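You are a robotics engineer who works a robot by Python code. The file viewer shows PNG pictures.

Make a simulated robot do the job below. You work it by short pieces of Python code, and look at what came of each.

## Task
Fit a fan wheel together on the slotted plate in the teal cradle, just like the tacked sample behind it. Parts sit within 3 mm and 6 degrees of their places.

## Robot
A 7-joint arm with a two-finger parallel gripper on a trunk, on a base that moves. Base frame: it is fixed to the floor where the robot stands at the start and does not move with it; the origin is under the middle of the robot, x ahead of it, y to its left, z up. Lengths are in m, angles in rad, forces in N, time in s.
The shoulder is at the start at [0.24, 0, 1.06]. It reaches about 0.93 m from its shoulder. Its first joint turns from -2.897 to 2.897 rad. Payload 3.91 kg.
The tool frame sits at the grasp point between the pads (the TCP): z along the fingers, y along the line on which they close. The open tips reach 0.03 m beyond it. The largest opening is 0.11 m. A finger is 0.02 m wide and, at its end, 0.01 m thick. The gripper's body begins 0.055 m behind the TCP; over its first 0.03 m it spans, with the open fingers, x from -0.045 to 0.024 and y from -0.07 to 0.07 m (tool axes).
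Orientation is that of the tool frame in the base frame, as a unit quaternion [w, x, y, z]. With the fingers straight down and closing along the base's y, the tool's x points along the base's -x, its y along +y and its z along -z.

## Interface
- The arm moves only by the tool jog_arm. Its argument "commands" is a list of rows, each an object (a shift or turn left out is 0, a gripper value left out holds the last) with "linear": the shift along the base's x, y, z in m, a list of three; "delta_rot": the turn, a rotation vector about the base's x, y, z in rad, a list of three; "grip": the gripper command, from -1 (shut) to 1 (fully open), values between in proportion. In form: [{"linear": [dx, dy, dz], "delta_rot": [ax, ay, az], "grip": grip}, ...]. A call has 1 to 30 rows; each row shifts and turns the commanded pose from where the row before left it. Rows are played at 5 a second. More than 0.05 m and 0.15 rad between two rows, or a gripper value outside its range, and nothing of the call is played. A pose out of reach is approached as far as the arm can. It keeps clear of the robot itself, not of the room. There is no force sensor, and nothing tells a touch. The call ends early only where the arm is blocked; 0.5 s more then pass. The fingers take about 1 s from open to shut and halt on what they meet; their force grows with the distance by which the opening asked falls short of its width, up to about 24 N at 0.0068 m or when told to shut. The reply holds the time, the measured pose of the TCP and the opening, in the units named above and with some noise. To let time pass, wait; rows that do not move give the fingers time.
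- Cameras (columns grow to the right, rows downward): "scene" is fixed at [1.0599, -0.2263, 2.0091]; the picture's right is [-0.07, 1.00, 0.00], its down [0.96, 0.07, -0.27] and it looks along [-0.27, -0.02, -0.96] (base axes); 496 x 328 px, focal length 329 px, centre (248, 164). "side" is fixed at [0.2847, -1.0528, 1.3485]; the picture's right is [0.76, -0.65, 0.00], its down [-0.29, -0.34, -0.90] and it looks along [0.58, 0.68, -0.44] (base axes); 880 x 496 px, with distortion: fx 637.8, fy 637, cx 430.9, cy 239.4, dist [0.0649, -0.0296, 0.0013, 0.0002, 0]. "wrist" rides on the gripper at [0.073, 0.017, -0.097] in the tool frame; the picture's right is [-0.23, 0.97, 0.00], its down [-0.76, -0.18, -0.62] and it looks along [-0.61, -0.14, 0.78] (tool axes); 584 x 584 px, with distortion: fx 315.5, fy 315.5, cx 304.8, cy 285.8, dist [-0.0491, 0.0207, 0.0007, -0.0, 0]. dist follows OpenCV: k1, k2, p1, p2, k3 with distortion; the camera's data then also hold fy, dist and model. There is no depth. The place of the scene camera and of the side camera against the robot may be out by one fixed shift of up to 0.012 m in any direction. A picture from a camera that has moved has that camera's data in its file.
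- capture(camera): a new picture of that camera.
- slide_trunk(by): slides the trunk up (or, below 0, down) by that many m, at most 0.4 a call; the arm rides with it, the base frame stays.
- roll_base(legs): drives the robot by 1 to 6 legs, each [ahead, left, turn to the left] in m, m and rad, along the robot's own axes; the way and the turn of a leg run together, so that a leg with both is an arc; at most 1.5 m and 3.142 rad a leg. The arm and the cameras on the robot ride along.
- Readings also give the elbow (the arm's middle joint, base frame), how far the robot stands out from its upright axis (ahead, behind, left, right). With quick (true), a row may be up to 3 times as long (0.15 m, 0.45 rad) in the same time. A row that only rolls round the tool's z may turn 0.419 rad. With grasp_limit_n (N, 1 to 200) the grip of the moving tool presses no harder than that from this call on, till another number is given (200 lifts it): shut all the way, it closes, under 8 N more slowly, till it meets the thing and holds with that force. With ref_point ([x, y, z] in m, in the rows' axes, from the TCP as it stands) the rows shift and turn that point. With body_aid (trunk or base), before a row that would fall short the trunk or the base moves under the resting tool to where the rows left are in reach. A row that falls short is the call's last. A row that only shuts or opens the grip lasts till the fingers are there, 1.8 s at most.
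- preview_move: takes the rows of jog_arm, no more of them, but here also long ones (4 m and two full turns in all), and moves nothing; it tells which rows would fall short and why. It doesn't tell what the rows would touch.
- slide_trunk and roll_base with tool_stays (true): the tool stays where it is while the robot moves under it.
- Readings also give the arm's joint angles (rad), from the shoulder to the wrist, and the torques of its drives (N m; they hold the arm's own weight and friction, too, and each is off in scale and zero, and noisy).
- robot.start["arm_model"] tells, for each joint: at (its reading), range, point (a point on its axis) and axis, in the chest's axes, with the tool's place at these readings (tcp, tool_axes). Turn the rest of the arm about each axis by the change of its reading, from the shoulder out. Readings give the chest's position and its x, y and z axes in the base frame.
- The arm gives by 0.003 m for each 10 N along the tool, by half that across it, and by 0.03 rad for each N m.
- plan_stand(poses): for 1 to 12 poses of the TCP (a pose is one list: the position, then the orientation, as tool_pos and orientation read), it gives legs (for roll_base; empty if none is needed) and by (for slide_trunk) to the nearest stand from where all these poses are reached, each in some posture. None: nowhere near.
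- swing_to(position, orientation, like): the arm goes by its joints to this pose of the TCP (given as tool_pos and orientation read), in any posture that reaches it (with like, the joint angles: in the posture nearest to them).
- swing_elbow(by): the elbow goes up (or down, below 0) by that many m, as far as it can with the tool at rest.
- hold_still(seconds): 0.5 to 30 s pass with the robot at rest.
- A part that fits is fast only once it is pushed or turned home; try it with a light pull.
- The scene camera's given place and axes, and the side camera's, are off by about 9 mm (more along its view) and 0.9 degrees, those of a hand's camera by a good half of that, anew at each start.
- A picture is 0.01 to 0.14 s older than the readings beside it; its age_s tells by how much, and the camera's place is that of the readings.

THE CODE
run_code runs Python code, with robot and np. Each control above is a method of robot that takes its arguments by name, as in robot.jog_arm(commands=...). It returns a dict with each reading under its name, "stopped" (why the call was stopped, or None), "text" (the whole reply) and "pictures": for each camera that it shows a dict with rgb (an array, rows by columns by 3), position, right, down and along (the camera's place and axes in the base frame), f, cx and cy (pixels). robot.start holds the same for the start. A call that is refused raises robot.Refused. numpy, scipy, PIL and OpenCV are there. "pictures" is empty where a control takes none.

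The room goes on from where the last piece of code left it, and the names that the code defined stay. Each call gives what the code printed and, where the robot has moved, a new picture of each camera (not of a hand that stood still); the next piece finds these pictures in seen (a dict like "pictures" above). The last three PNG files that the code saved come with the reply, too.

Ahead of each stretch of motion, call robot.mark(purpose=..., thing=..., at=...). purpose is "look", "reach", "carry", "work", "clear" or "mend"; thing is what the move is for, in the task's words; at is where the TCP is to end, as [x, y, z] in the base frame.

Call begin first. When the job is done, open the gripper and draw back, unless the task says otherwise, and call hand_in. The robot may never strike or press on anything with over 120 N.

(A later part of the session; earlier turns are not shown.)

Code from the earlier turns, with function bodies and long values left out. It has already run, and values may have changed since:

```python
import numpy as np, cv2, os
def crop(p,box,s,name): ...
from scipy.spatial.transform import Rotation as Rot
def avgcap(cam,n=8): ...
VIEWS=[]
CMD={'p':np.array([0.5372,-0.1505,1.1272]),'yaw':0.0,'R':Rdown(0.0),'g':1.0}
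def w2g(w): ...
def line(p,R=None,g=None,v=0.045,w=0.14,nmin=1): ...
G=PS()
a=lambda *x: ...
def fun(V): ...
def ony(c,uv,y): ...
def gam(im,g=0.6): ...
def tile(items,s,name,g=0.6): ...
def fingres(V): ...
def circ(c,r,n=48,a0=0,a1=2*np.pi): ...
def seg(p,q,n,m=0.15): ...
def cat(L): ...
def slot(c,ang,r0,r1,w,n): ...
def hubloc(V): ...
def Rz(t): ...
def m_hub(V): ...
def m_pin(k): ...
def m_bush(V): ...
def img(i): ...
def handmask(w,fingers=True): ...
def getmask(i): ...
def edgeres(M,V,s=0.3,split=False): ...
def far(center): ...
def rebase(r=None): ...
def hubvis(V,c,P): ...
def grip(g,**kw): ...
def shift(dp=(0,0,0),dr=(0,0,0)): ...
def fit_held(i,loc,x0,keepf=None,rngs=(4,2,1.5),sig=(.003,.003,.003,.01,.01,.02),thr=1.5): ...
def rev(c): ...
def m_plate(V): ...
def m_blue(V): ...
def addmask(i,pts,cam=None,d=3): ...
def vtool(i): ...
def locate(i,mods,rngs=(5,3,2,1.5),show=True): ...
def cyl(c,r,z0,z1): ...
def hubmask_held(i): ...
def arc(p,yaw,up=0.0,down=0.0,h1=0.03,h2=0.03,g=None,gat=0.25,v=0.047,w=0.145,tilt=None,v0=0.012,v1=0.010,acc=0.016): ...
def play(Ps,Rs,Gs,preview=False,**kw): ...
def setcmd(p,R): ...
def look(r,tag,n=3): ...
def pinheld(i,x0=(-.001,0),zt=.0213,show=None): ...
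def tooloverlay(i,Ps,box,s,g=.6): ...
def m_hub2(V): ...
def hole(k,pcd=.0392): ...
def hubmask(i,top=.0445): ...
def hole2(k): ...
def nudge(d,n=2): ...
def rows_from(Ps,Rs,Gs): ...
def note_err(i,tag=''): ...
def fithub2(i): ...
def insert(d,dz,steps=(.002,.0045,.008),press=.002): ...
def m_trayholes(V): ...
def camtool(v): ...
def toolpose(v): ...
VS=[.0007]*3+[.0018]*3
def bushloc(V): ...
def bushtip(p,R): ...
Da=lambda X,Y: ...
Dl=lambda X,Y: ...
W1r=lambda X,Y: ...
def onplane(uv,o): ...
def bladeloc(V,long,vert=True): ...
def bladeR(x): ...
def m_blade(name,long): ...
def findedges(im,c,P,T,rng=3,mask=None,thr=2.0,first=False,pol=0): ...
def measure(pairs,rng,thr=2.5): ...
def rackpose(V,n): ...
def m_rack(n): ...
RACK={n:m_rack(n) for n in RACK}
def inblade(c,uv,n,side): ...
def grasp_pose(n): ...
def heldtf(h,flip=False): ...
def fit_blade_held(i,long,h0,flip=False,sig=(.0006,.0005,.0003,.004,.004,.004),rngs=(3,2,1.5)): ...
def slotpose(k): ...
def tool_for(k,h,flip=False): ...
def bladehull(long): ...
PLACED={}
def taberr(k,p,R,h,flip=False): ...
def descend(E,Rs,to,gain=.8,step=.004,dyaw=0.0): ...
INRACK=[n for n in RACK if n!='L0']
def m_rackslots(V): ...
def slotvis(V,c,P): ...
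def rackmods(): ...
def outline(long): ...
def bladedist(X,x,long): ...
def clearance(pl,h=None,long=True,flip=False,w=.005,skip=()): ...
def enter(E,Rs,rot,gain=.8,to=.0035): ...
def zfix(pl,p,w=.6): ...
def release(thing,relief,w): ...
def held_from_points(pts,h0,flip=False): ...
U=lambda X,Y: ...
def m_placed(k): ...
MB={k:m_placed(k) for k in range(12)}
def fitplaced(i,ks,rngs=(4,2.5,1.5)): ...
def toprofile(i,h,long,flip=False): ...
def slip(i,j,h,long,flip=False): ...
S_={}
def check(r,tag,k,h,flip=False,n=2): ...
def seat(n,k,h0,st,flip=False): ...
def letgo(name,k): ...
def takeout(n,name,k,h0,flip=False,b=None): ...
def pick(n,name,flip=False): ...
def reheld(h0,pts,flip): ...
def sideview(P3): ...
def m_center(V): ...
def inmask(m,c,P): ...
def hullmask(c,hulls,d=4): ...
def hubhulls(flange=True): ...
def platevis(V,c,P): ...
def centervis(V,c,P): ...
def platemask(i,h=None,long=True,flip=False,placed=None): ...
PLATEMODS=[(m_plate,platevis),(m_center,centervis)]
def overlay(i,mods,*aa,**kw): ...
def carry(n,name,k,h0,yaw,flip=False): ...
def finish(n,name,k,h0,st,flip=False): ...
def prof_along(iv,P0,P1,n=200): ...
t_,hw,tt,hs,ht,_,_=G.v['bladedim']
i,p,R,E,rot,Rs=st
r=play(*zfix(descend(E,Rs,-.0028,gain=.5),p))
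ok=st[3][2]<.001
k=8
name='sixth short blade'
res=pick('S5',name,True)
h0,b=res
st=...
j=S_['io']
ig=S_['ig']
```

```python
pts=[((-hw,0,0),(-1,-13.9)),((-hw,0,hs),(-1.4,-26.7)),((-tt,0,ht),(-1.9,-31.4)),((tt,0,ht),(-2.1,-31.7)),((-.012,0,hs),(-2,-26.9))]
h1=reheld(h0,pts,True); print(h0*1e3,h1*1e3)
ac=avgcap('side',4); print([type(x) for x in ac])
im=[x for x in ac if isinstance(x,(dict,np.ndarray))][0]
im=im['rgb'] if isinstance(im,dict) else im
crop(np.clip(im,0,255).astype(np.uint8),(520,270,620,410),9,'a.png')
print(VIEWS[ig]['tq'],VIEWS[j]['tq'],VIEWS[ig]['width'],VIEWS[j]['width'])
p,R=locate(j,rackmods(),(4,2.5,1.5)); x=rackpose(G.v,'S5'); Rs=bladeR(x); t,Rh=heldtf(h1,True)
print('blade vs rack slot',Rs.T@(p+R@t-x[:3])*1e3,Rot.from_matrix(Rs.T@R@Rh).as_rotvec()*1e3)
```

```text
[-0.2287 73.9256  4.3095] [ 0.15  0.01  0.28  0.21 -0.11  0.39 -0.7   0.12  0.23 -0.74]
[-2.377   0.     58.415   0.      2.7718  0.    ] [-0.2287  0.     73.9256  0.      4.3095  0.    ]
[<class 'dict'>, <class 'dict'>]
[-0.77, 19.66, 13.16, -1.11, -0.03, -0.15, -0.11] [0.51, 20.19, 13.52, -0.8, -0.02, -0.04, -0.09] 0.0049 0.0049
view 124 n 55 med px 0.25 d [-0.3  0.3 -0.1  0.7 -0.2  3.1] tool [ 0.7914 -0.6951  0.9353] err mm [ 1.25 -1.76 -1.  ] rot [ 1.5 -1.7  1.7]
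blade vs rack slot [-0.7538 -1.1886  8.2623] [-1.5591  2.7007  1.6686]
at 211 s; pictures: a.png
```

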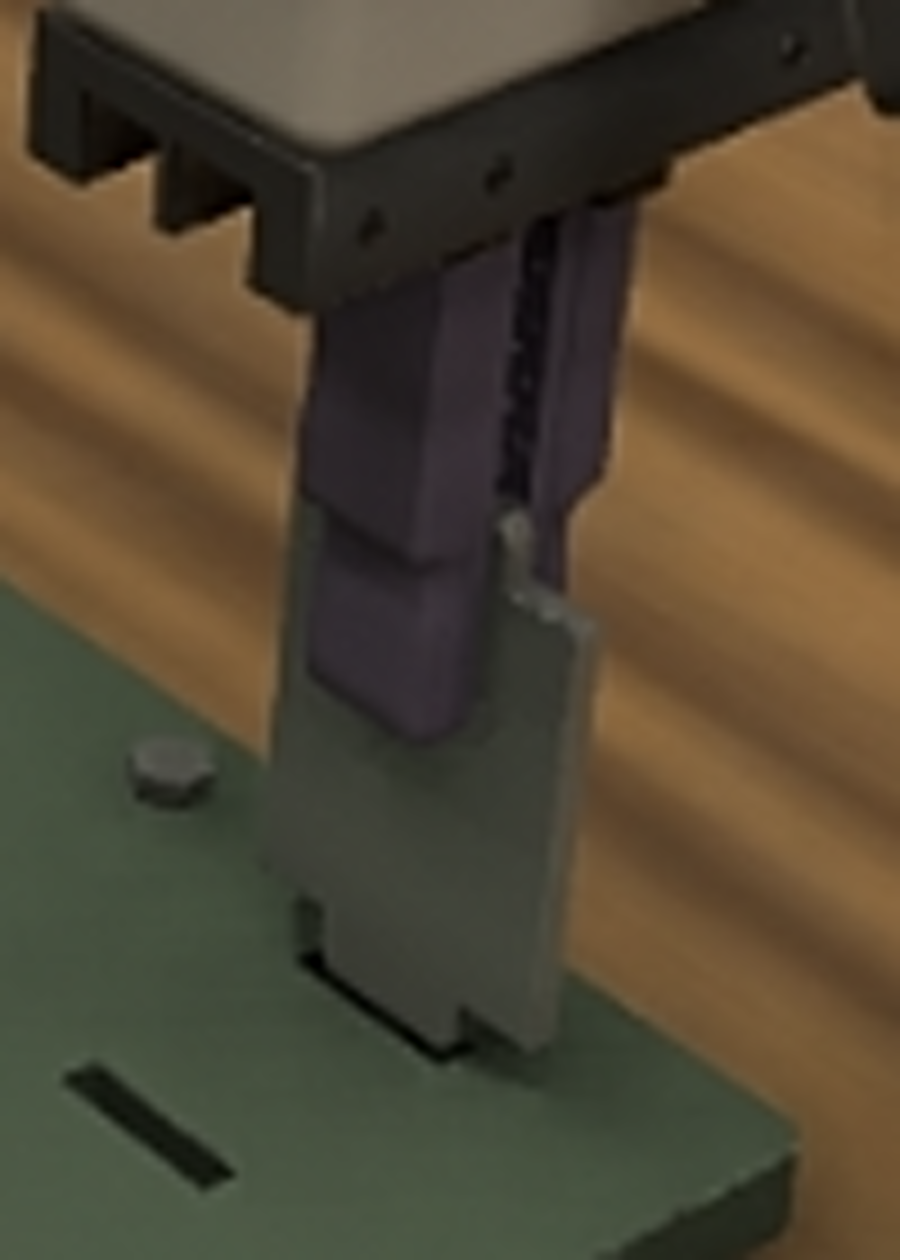

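```python
robot.mark(purpose='mend',thing=name,at=grasp_pose('S5').tolist())
E=Rs.T@(p+R@t-x[:3]); d=-.85*(Rs@a(E[0]*.5,E[1],0)); A=CMD['p'].copy()
r=play([A+d+a(0,0,z) for z in (.0,-.002,-.005,-.008)],[CMD['R']]*4,[-1]*4)
i=look(r,'S5back',2); p,R=locate(i,rackmods(),(4,2.5,1.5))
print('slip',slip(j,i,h1,False,True),'tq',r['joint torques'])
print('blade vs rack slot',Rs.T@(p+R@t-x[:3])*1e3,Rot.from_matrix(Rs.T@R@Rh).as_rotvec()*1e3)
crop(robot.capture(camera='side')['pictures']['side'],(520,270,620,410),7,'a.png')
```

```text
t 212.6 n 4 pos [0.7887, -0.6935, 0.9281] err mm [-0.5 -0.6 -0.2] rot mrad [ 1. -1. -2.] w 0.0049 stopped None q [ 1.35  1.7  -1.54  1.27 -1.45  1.63  1.59] elb [0.4315, -0.6333, 1.1084]
view 125 n 48 med px 0.21 d [ 0.4 -0.1  0.3  1.9  1.4  2. ] tool [ 0.7902 -0.6943  0.9286] err mm [ 1.05 -1.37  0.25] rot [ 3.5 -0.5  1.2]
slip (np.float64(0.0), np.float32(0.96)) tq [1.19, 19.25, 13.97, -1.19, -0.15, -0.04, -0.06]
blade vs rack slot [0.0743 0.1566 1.5133] [-0.1393  0.8135  1.2453]
at 213 s; pictures: scene, wrist, side, a.png
```

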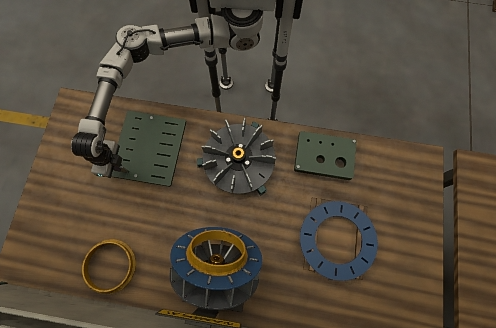

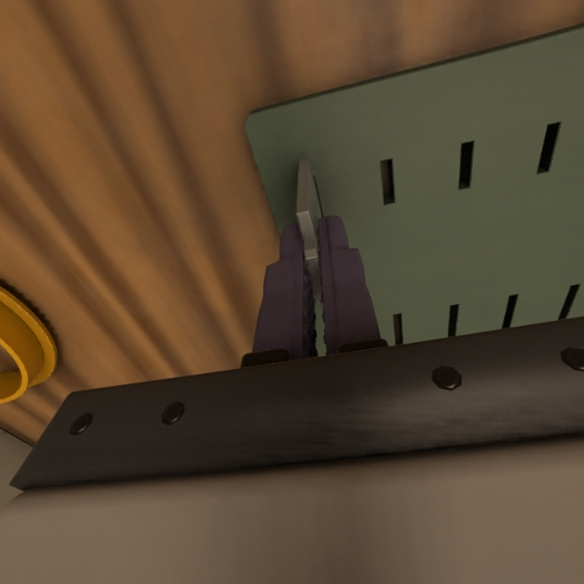

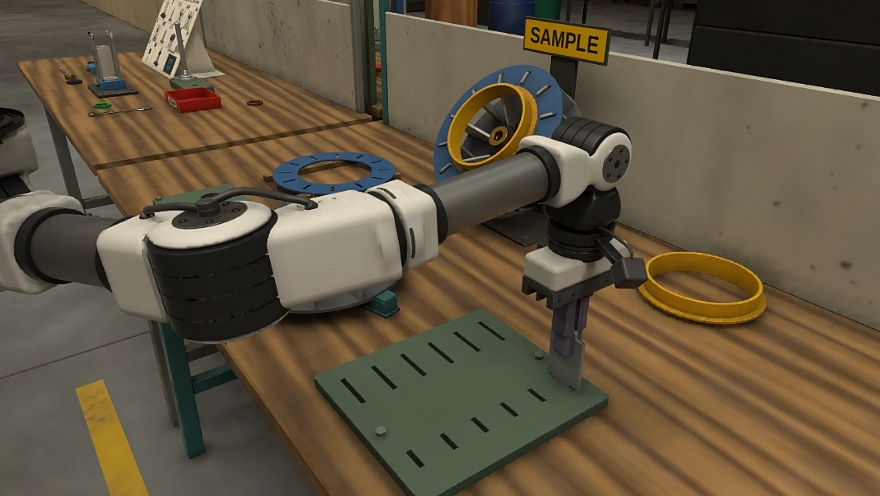

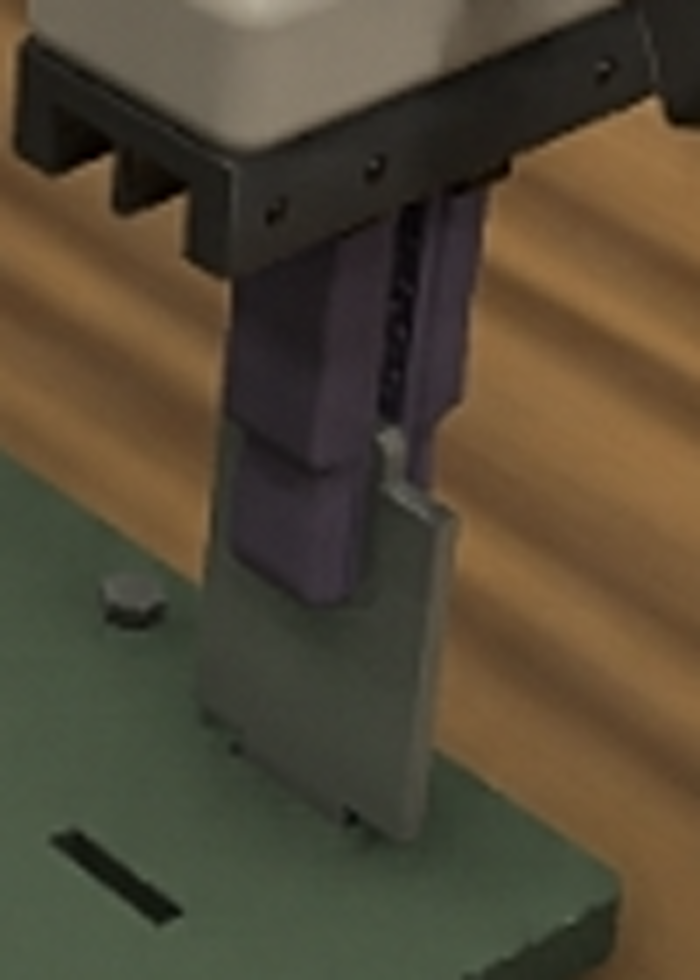

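```python
r=grip(w2g(.014)); A=CMD['p'].copy()
r=play(*line(A+a(0,0,-.0185),v=.009)); i=look(r,'atS5b',2); p,R=locate(i,rackmods()+[RACK['S5']],(4,2.5,1.5))
b=R.T@(x[:3]-p); w=Rot.from_matrix(R.T@bladeR(x)@heldtf(np.zeros(6),True)[1].T).as_rotvec(); print('blade in tool',(b*1e3).round(2),(w*1e3).round(1))
h0=np.array([b[0],0,b[2],0,w[1],0]); INRACK.append('S5') if isinstance(INRACK,list) else INRACK.add('S5')
st=None
if abs(b[1])<.0025: okk=takeout('S5',name,k,h0,True,b=b); print(okk)
```

```text
grip t 213.4 w 0.0138 pos [0.7902, -0.6938, 0.9302] None
t 214.5 n 4 pos [0.7892, -0.6938, 0.9096] err mm [ 0.  -0.9 -0.2] rot mrad [ 1. -1. -2.] w 0.0138 stopped None q [ 1.35  1.68 -1.56  1.28 -1.47  1.61  1.6 ] elb [0.4328, -0.6367, 1.0967]
view 126 n 44 med px 0.44 d [ 0.3 -0.2  1.2  0.4 -0.4  0.6] tool [ 0.79   -0.6947  0.9105] err mm [ 0.79 -1.82  0.66] rot [ 1.4 -2.  -0.4]
blade in tool [-0.8  -0.28 57.35] [-1.9  1.6 -0.4]
grip t 215.3 w 0.0045 pos [0.7905, -0.6943, 0.9101] None
t 216.8 n 5 pos [0.7869, -0.6956, 0.9364] err mm [-2.3 -2.7  0.6] rot mrad [ 1. -1. -2.] w 0.0045 stopped None q [ 1.35  1.71 -1.54  1.26 -1.44  1.64  1.59] elb [0.4334, -0.6335, 1.1111]
  slip px (np.float64(0.0), np.float32(0.94)) tq [-0.36, 20.1, 13.57, -1.56, -0.02, -0.04, -0.11]
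True
at 217 s; pictures: scene, wrist, side, b.png
```

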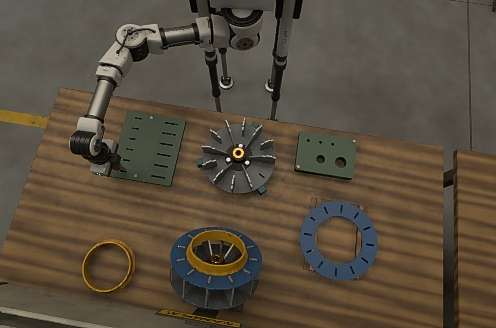

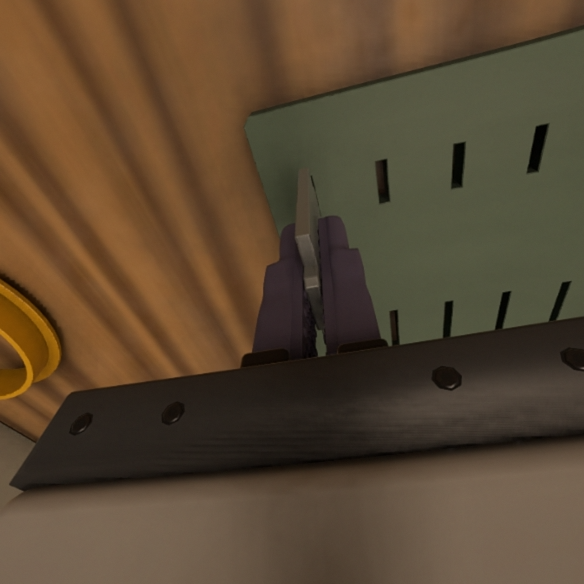

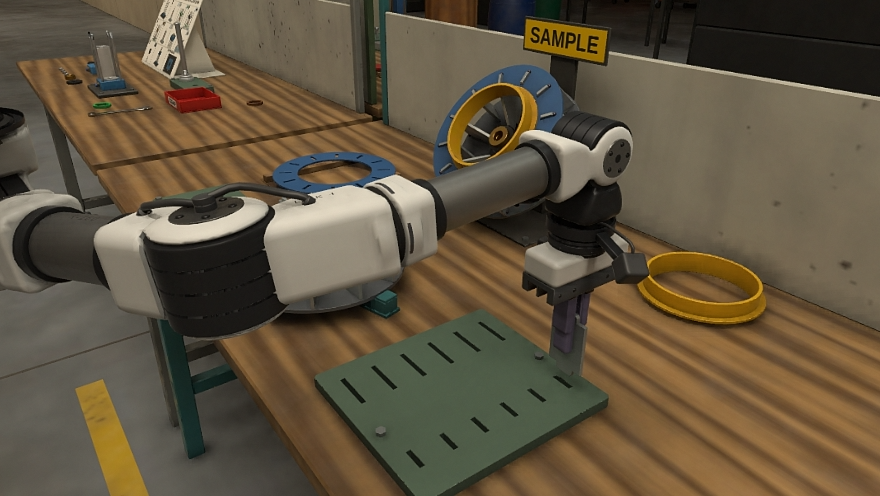

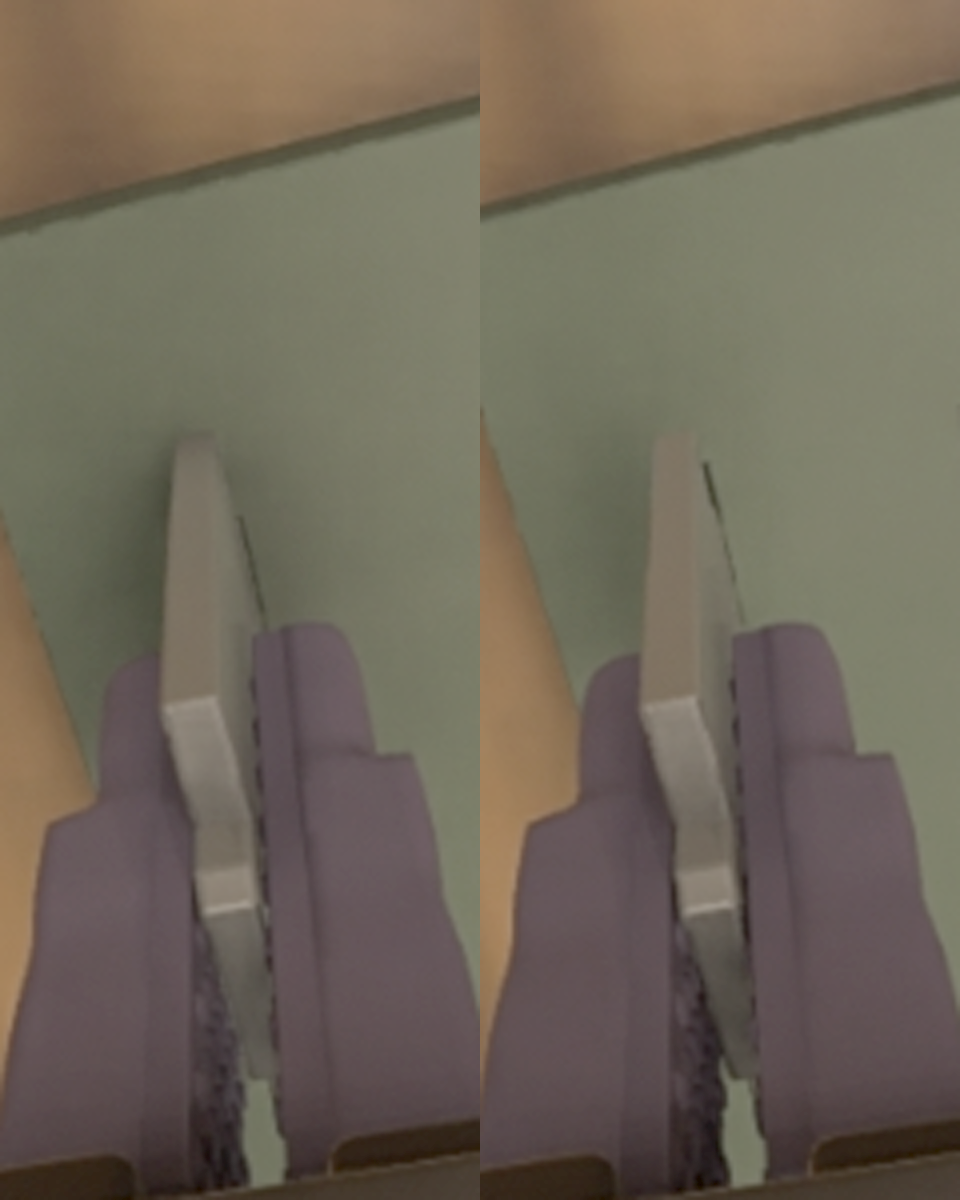

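```python
st=carry('S5',name,k,h0,np.radians(-125),True)
```

```text
up 0.045 clear [(np.float64(13.8), '6'), (np.float64(13.9), '5'), (np.float64(13.9), '7')] rows 23
t 221.7 n 23 pos [0.7714, -0.1929, 0.9402] err mm [-3.  -0.3 -0.5] rot mrad [-1. -0. -2.] w 0.0045 stopped None q [ 0.75  1.72 -1.45  1.91 -1.39  1.64  0.22] elb [0.603, -0.5124, 1.1164]
view 129 n 22 med px 0.23 d [ 0.8 -0.5  0.6  0.5  0.3  0.6] tool [ 0.7737 -0.1931  0.9409] err mm [-0.65 -0.51  0.2 ] rot [-0.  -0.6 -0.9]
  slip px (np.float64(-5.5), np.float32(0.71))
  slot 8: along 0.78 across (outer, inner) -0.20 -0.22  height 14.71 14.70  rot [ 0.5  0.3 -0.9]
at 222 s; pictures: scene, wrist, side, a.png
```

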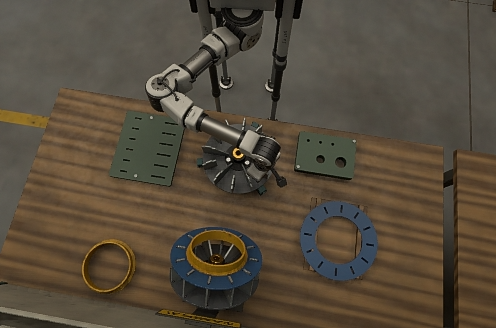

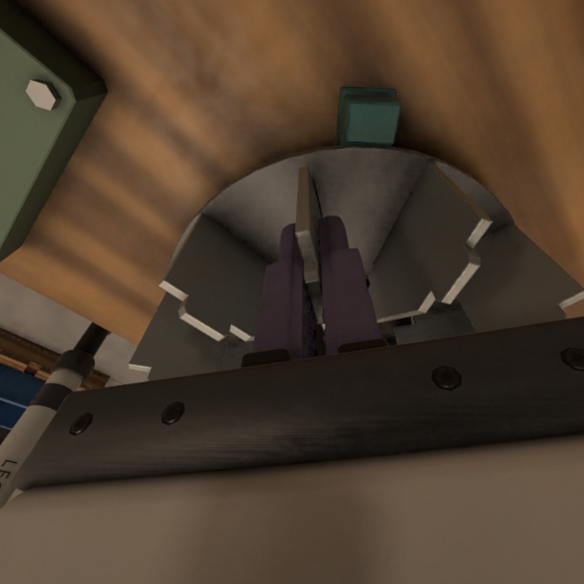

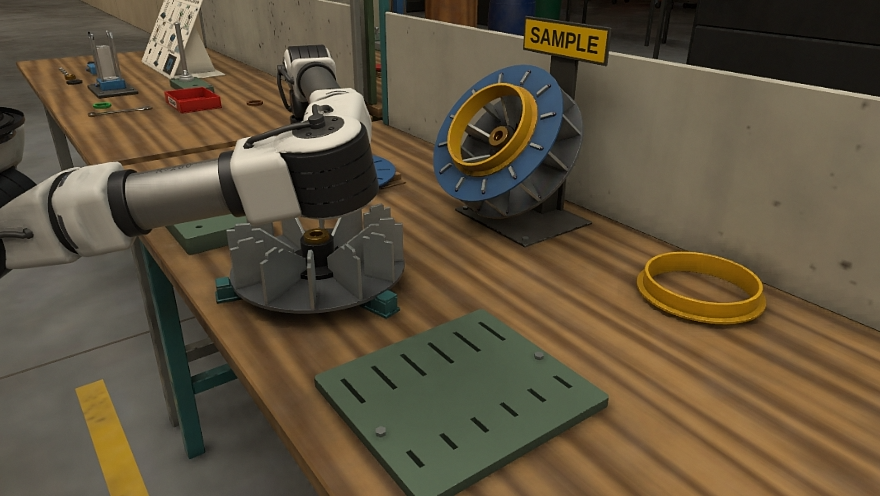

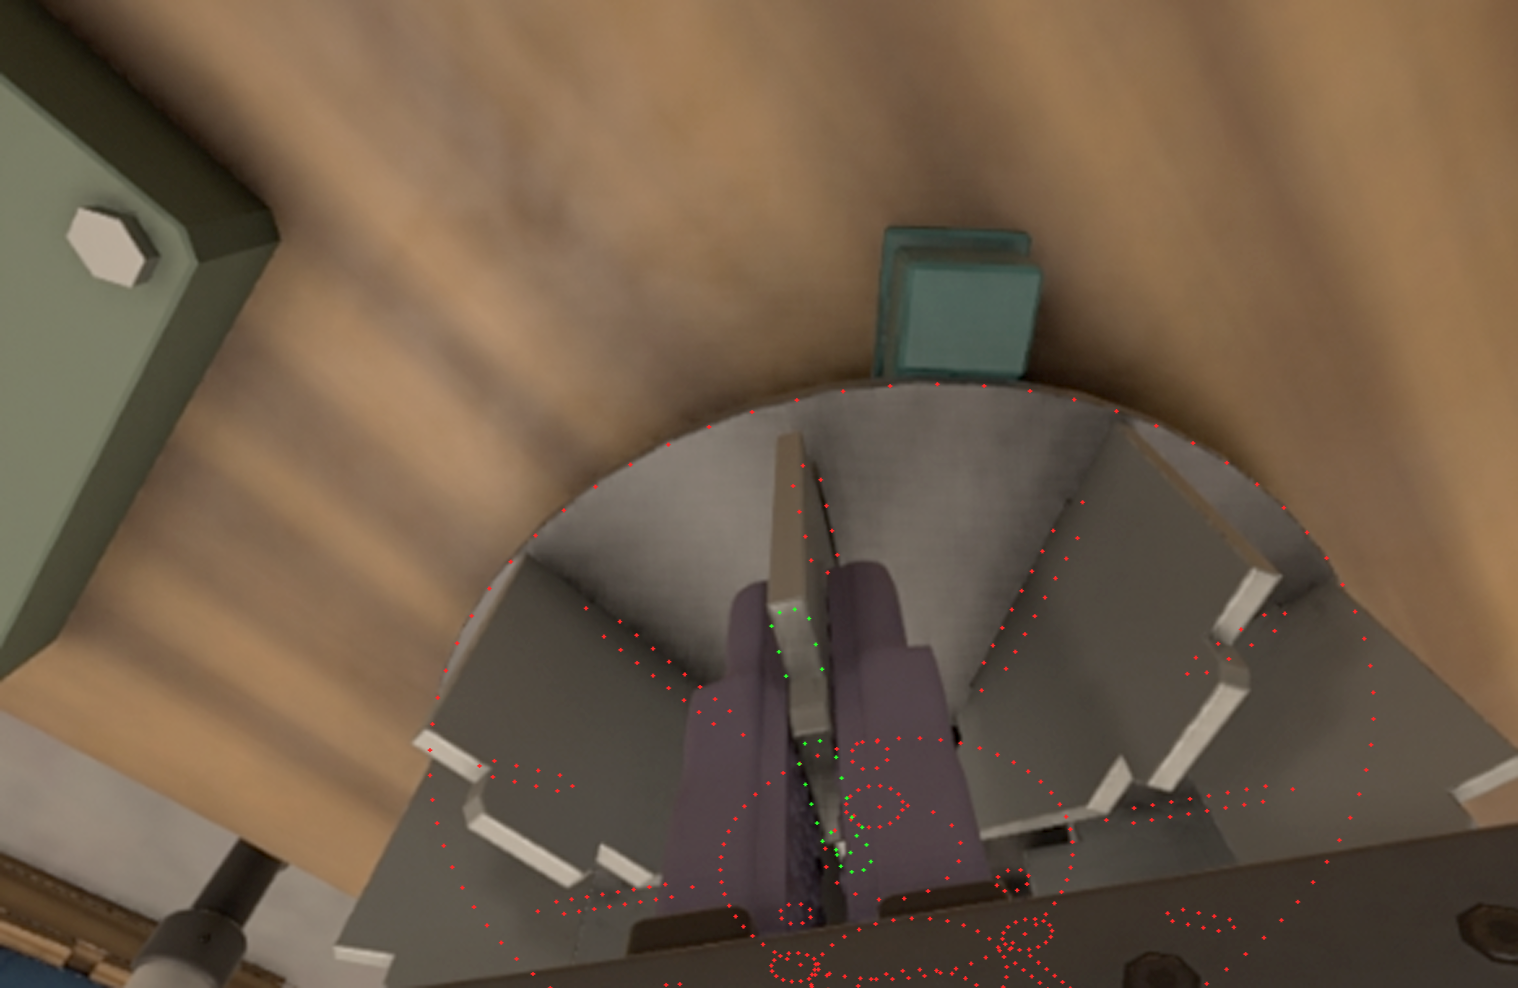

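```python
i=st[0]
tile([(VIEWS[S_['io']],(280,150,340,345)),(VIEWS[i],(280,150,340,345))],7,'b.png')
overlay(i,PLATEMODS+[MB[7],MB[9]],(140,120,520,380),4,'a.png')
```

```text
at 222 s; pictures: b.png, a.png
```

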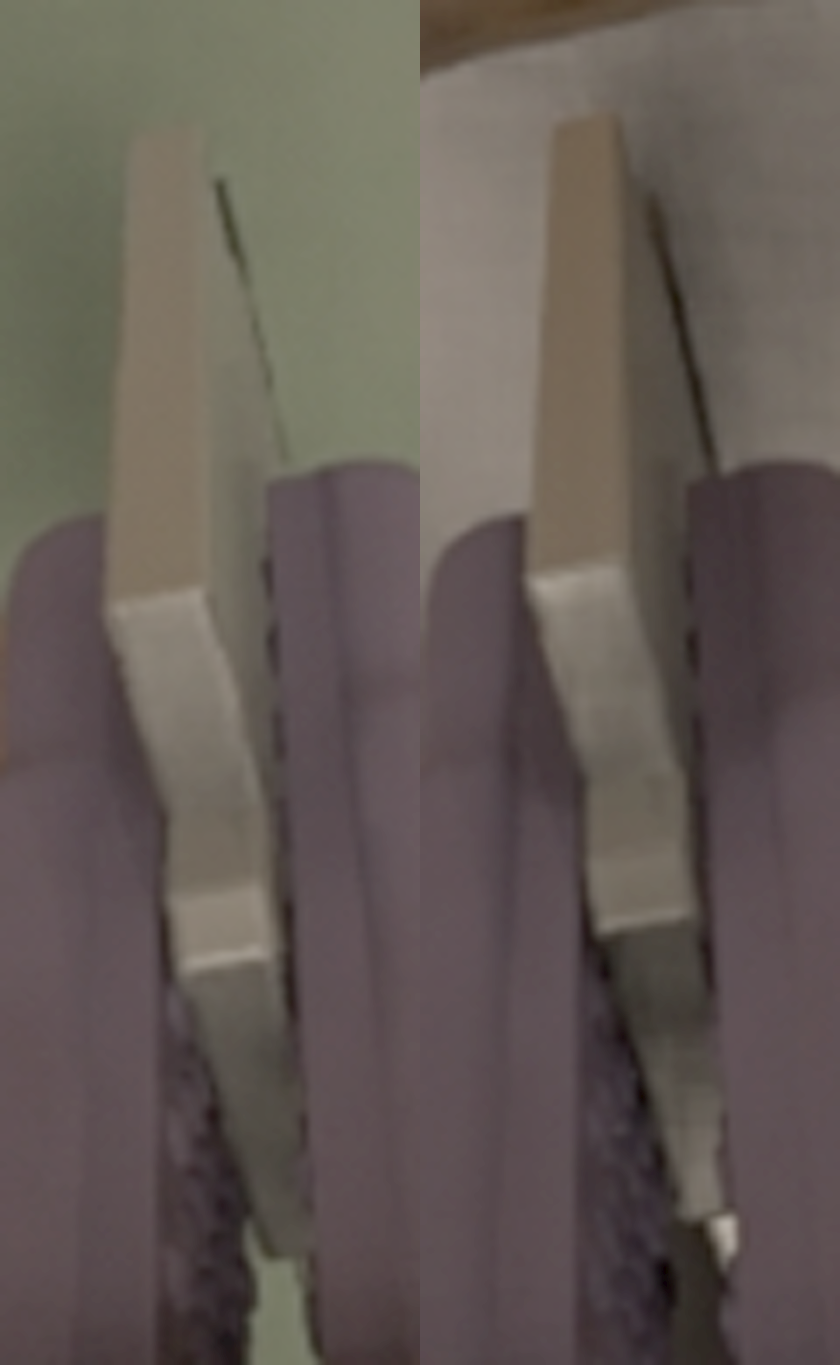

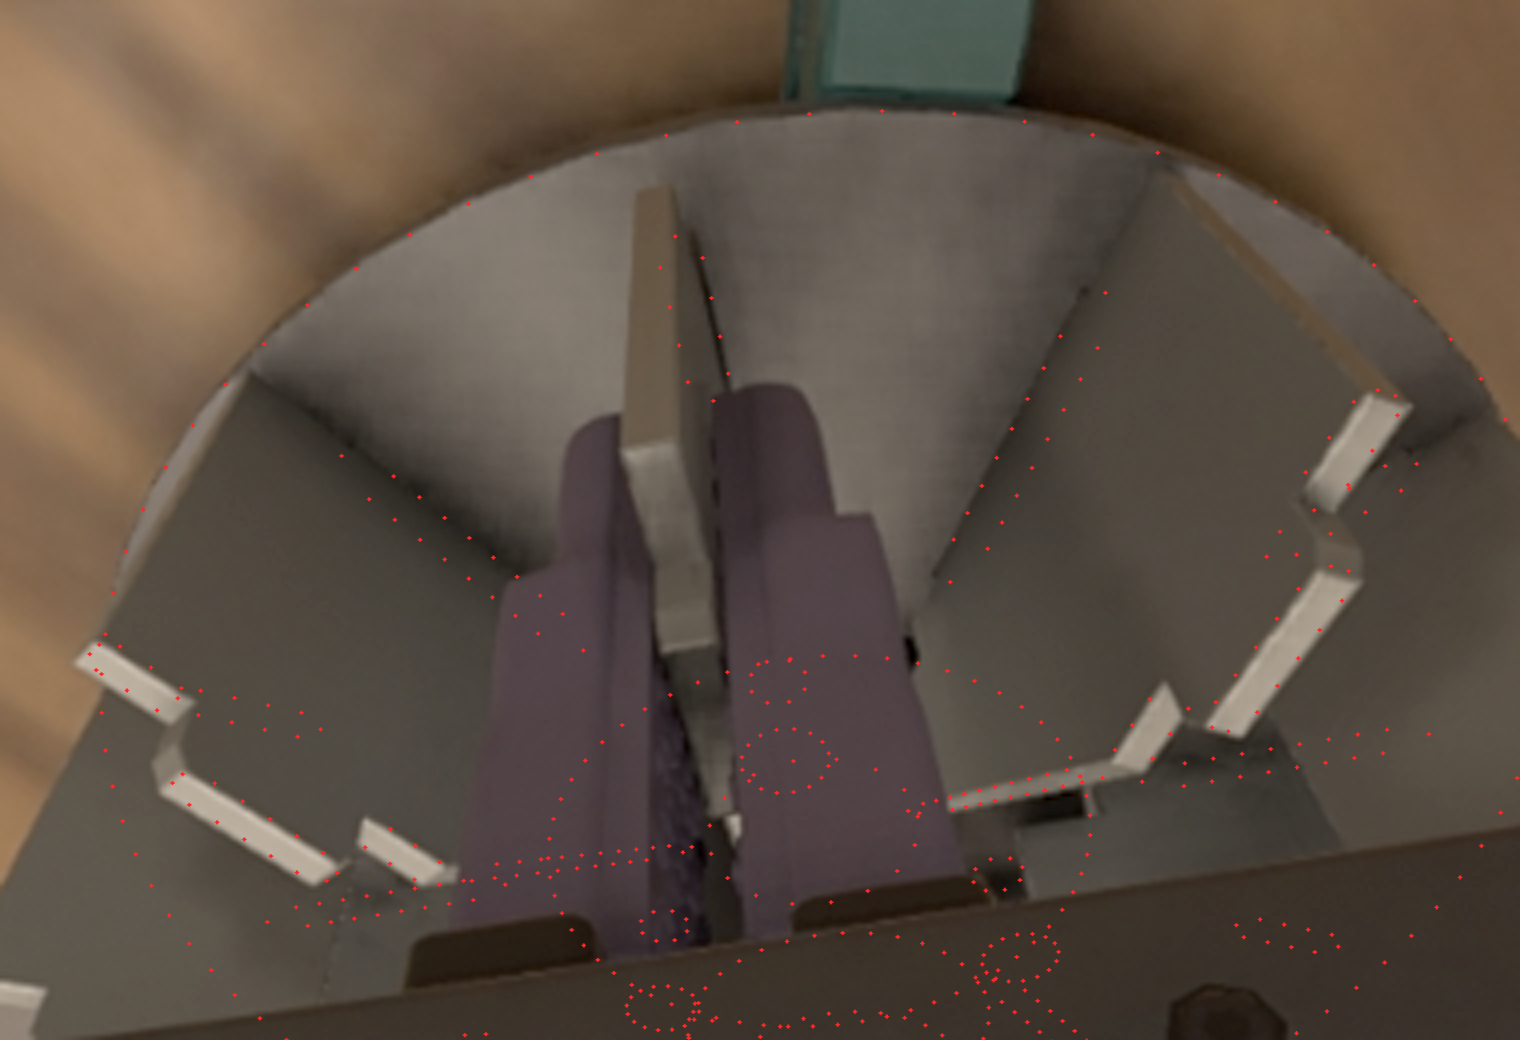

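```python
pts=[((-hw,0,0),(0,-.9)),((-hw,0,hs),(0,-3.9)),((-tt,0,ht),(0,-5.6)),((tt,0,ht),(-.4,-5.7))]
h1=reheld(h0,pts,True); print(h0*1e3,h1*1e3)
def locate8(i,h,flip=True):
    platemask(i,h,False,flip); G.add('v%d'%i,np.zeros(6),VS); mA=VIEWS[i]['mask'].copy()
    platemask(i,h,False,flip,placed=[]); mB=VIEWS[i]['mask'].copy()
    for rng in (5,3,2,1.5):
        VIEWS[i]['mask']=mA; M=measure([(i,)+(m if isinstance(m,tuple) else (m,)) for m in PLATEMODS],rng)
        VIEWS[i]['mask']=mB; M2=measure([(i,MB[7]),(i,MB[9])],rng)
        G.solve(['v%d'%i],lambda V:np.r_[edgeres(M,V),.5*edgeres(M2,V)],fs=1.5 if rng<2.5 else 4)
    e=edgeres(M,G.v,1); e2=edgeres(M2,G.v,1); p,R=vtool(i)
    print('view',i,'n',len(e),len(e2),'med px',np.median(np.abs(e)).round(2),np.median(np.abs(e2)).round(2),'d',(G.v['v%d'%i]*1e3).round(1),'err mm',((p-CMD['p'])*1e3).round(2),'rot',(Rot.from_matrix(R@CMD['R'].T).as_rotvec()*1e3).round(1))
    return p,R
p,R=locate8(i,h1); taberr(k,p,R,h1,True)
overlay(i,PLATEMODS+[MB[7],MB[9]],(140,120,520,380),4,'a.png')
```

```text
[-1.3738 60.4706 -3.1283] [ 0.31 -0.11  0.27 -0.28 -0.01  0.17  0.14  0.09]
[-0.7955  0.     57.347   0.      1.5721  0.    ] [-1.3738  0.     60.4706  0.     -3.1283  0.    ]
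view 129 n 21 51 med px 0.17 0.44 d [ 0.8 -0.7 -0.2  0.3  2.2  2. ] err mm [-0.6  -0.71 -0.53] rot [-0.3  1.4  0.5]
  slot 8: along 1.57 across (outer, inner) -0.15 -0.14  height 10.78 10.92  rot [-0.9 -5.7  0.5]
at 222 s; pictures: a.png
```

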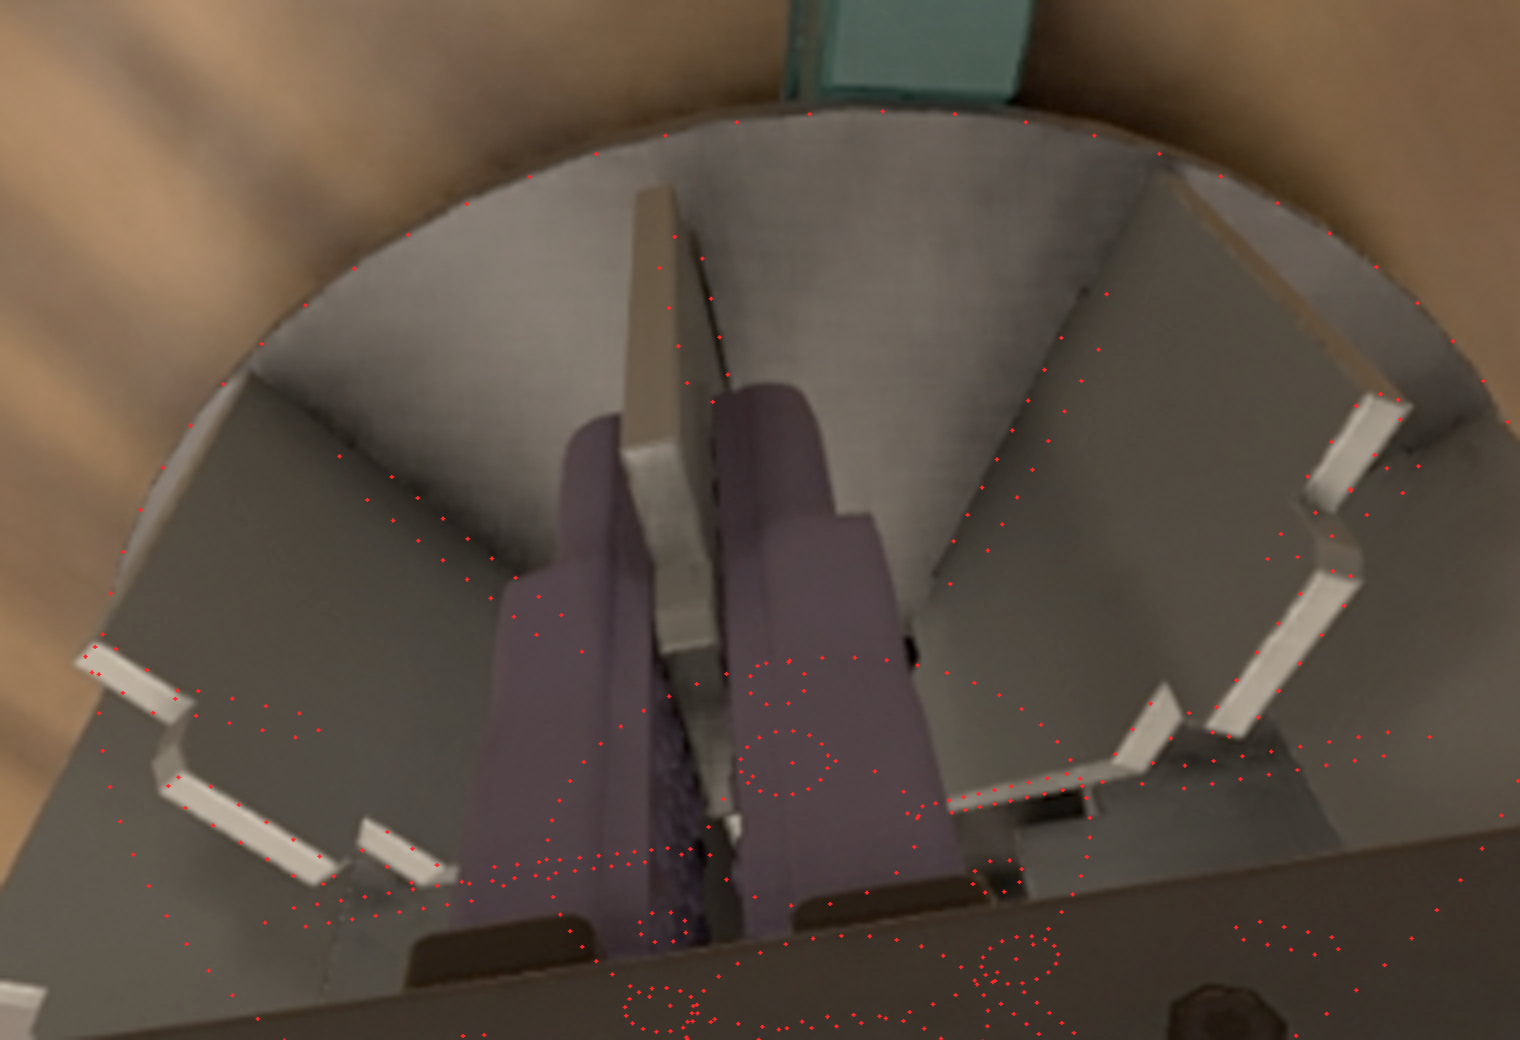

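```python
h0=h1; S_['ig']=i
def check8(r,tag):
    i=look(r,tag,2); p,R=locate8(i,h0); print('  slip px',slip(S_['ig'],i,h0,False,True),'tq',r['joint torques']); return (i,p,R)+taberr(k,p,R,h0,True)
E,rot,Rs=taberr(k,p,R,h0,True)
r=play(*zfix(enter(E,Rs,rot),p)); st=check8(r,'S5enter'); i,p,R,E,rot,Rs=st; ok=False
if E[2]>.0058 and ((p-CMD['p'])[2]>.0018 or abs(E[1])>.0006): print('NOT IN YET')
else:
    r=play(*zfix(descend(E,Rs,-.0028,gain=.5),p)); st=check8(r,'S5in'); ok=st[3][2]<.0008
if ok:
    r=release(name,0,.022); i=look(r,'free8',2); locate8(i,None); PLACED[8]=slotpose(8); fitplaced(i,[8],(3,2,1.5)); overlay(i,[MB[j] for j in (6,7,8,9,10)],(140,120,584,380),3.4,'c.png')
```

```text
slot 8: along 1.57 across (outer, inner) -0.15 -0.14  height 10.78 10.92  rot [-0.9 -5.7  0.5]
t 222.7 n 3 pos [0.7749, -0.1932, 0.9329] err mm [-0.1 -1.4 -0.1] rot mrad [-1. -0. -2.] w 0.0045 stopped None q [ 0.75  1.71 -1.46  1.91 -1.4   1.63  0.22] elb [0.6024, -0.512, 1.1115]
view 130 n 21 51 med px 0.39 0.45 d [-0.4  0.3 -0.4  0.3  2.3  2.5] err mm [-0.41 -1.16  0.06] rot [-0.2  2.1  0.2]
  slip px (np.float64(0.25), np.float32(0.9)) tq [-0.09, 14.38, 14.21, -2.04, -0.24, -0.15, -0.1]
  slot 8: along 0.83 across (outer, inner) 0.33 0.33  height 3.70 3.85  rot [-1.6 -6.1  0.2]
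t 223.5 n 2 pos [0.7739, -0.1921, 0.9283] err mm [-1.2 -0.7  1.8] rot mrad [ 1. -1. -0.] w 0.0045 stopped None q [ 0.75  1.7  -1.47  1.91 -1.41  1.62  0.22] elb [0.6044, -0.5092, 1.1096]
view 131 n 22 44 med px 0.35 0.46 d [-0.5 -0.4 -1.1  0.1  3.7  1.7] err mm [-0.38 -1.69  0.69] rot [1.  3.6 1.2]
  slip px (np.float64(0.25), np.float32(0.88)) tq [-0.54, 13.37, 12.0, -1.8, -0.6, -0.31, -0.1]
  slot 8: along 0.82 across (outer, inner) 0.37 0.40  height -2.20 -2.06  rot [-3.5 -6.   1.2]
grip t 224.4 w 0.0216 pos [0.7746, -0.1937, 0.9257] None
Traceback (most recent call last):
  File "code103", line 10, in <module>
    r=release(name,0,.022); i=look(r,'free8',2); locate8(i,None); PLACED[8]=slotpose(8); fitplaced(i,[8],(3,2,1.5)); overlay(i,[MB[j] for j in (6,7,8,9,10)],(140,120,584,380),3.4,'c.png')
                                                 ~~~~~~~^^^^^^^^
  File "code102", line 5, in locate8
    platemask(i,h,False,flip,placed=[]); mB=VIEWS[i]['mask'].copy()
                                            ~~~~~~~~^^^^^^^^
KeyError: 'mask'
at 224 s; pictures: scene, wrist, side
```

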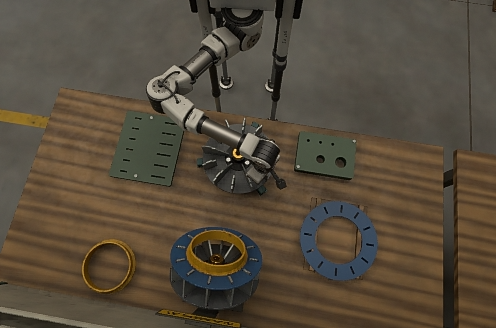

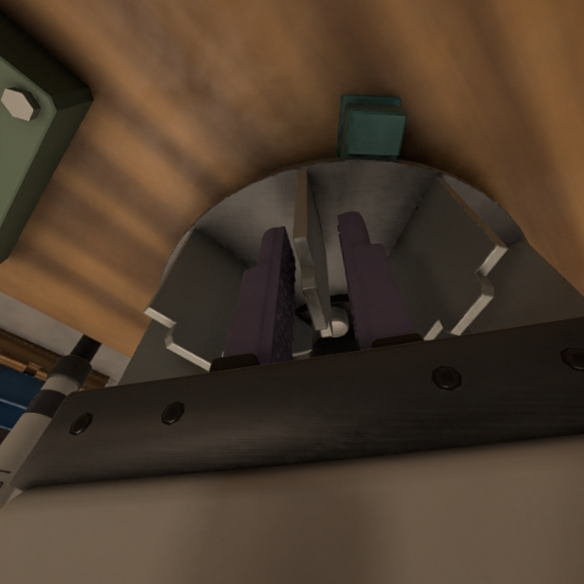

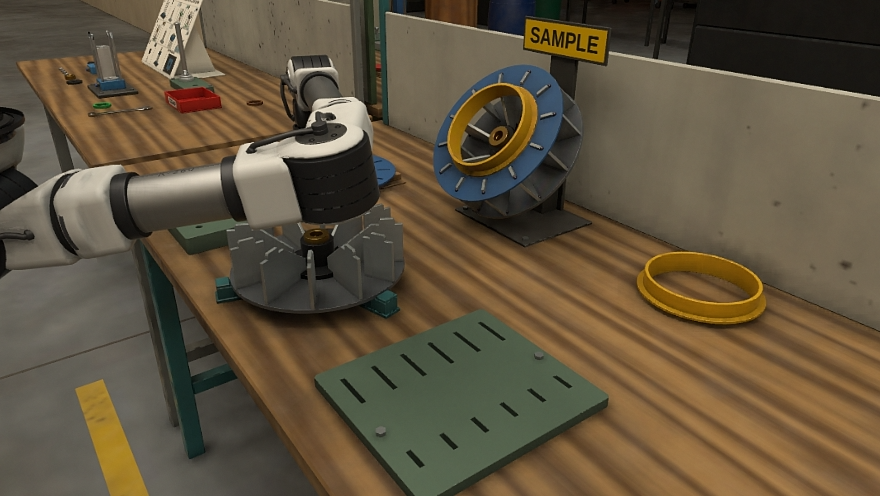

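```python
i=len(VIEWS)-1; print(VIEWS[i]['tag'])
VIEWS[i].pop('mask',None); PLACED[8]=slotpose(8)
platemask(i); G.add('v%d'%i,np.zeros(6),VS); mA=VIEWS[i]['mask'].copy()
for rng in (5,3,2,1.5):
    VIEWS[i]['mask']=mA; M=measure([(i,)+(m if isinstance(m,tuple) else (m,)) for m in PLATEMODS],rng)
    VIEWS[i].pop('mask'); M2=measure([(i,MB[7]),(i,MB[9])],rng)
    G.solve(['v%d'%i],lambda V:np.r_[edgeres(M,V),.5*edgeres(M2,V)],fs=1.5 if rng<2.5 else 4)
fitplaced(i,[8],(3,2,1.5)); overlay(i,[MB[j] for j in (6,7,8,9,10)],(140,120,584,380),3.4,'c.png')
for kk in range(12): print(kk,(G.v['B%d'%kk]*1e3).round(1))
sd=avgcap('side',6); sc=avgcap('scene',6); print(sd[0].keys(),sd[1].keys())
crop(sd[0] if 'rgb' in sd[0] else sd[1],(420,50,600,230),6,'a.png')
crop(sc[0] if 'rgb' in sc[0] else sc[1],(280,185,400,295),9,'b.png')
print(G.v['blue'],G.v['bluedim'])
```

```text
free8
blade 8 [ 1.3 -0.1 -2.   0.1 -5.7  5.5] 23
0 [ -0.6  -0.2  -0.3 -10.8   0.    6.8]
1 [ 0.7 -0.1  0.   4.  -2.2  0.4]
2 [-1.   0.1 -0.8 -7.3 -0.7  1.2]
3 [0. 0. 0. 0. 0. 0.]
4 [ -1.1  -0.2  -0.6  -9.6   4.3 -11.2]
5 [-0.4  0.   0.   4.5  0.1 -5.8]
6 [-0.5  0.  -0.4 -9.8 -3.  -3.9]
7 [ 0.6 -0.3 -0.4 -2.6 -6.6  7.2]
8 [ 1.3 -0.1 -2.   0.1 -5.7  5.5]
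9 [  1.    0.2  -0.8  10.8 -10.2  -5.9]
10 [-0.4  0.4 -0.2  5.1  5.2 -7.3]
11 [ 0.6  0.2  0.3  2.1 -0.7 -4.6]
dict_keys(['position', 'right', 'down', 'along', 'f', 'cx', 'cy', 'fy', 'dist', 'model', 'age_s', 'rgb', 'f32', 'tp', 'qs', 'std']) dict_keys(['stopped', 'text', 'taken', 'pictures'])
[0.9756 0.0825 0.8607 3.0499] [0.132  0.08   0.0932 0.119  0.0064]
at 224 s; pictures: c.png, a.png, b.png
```

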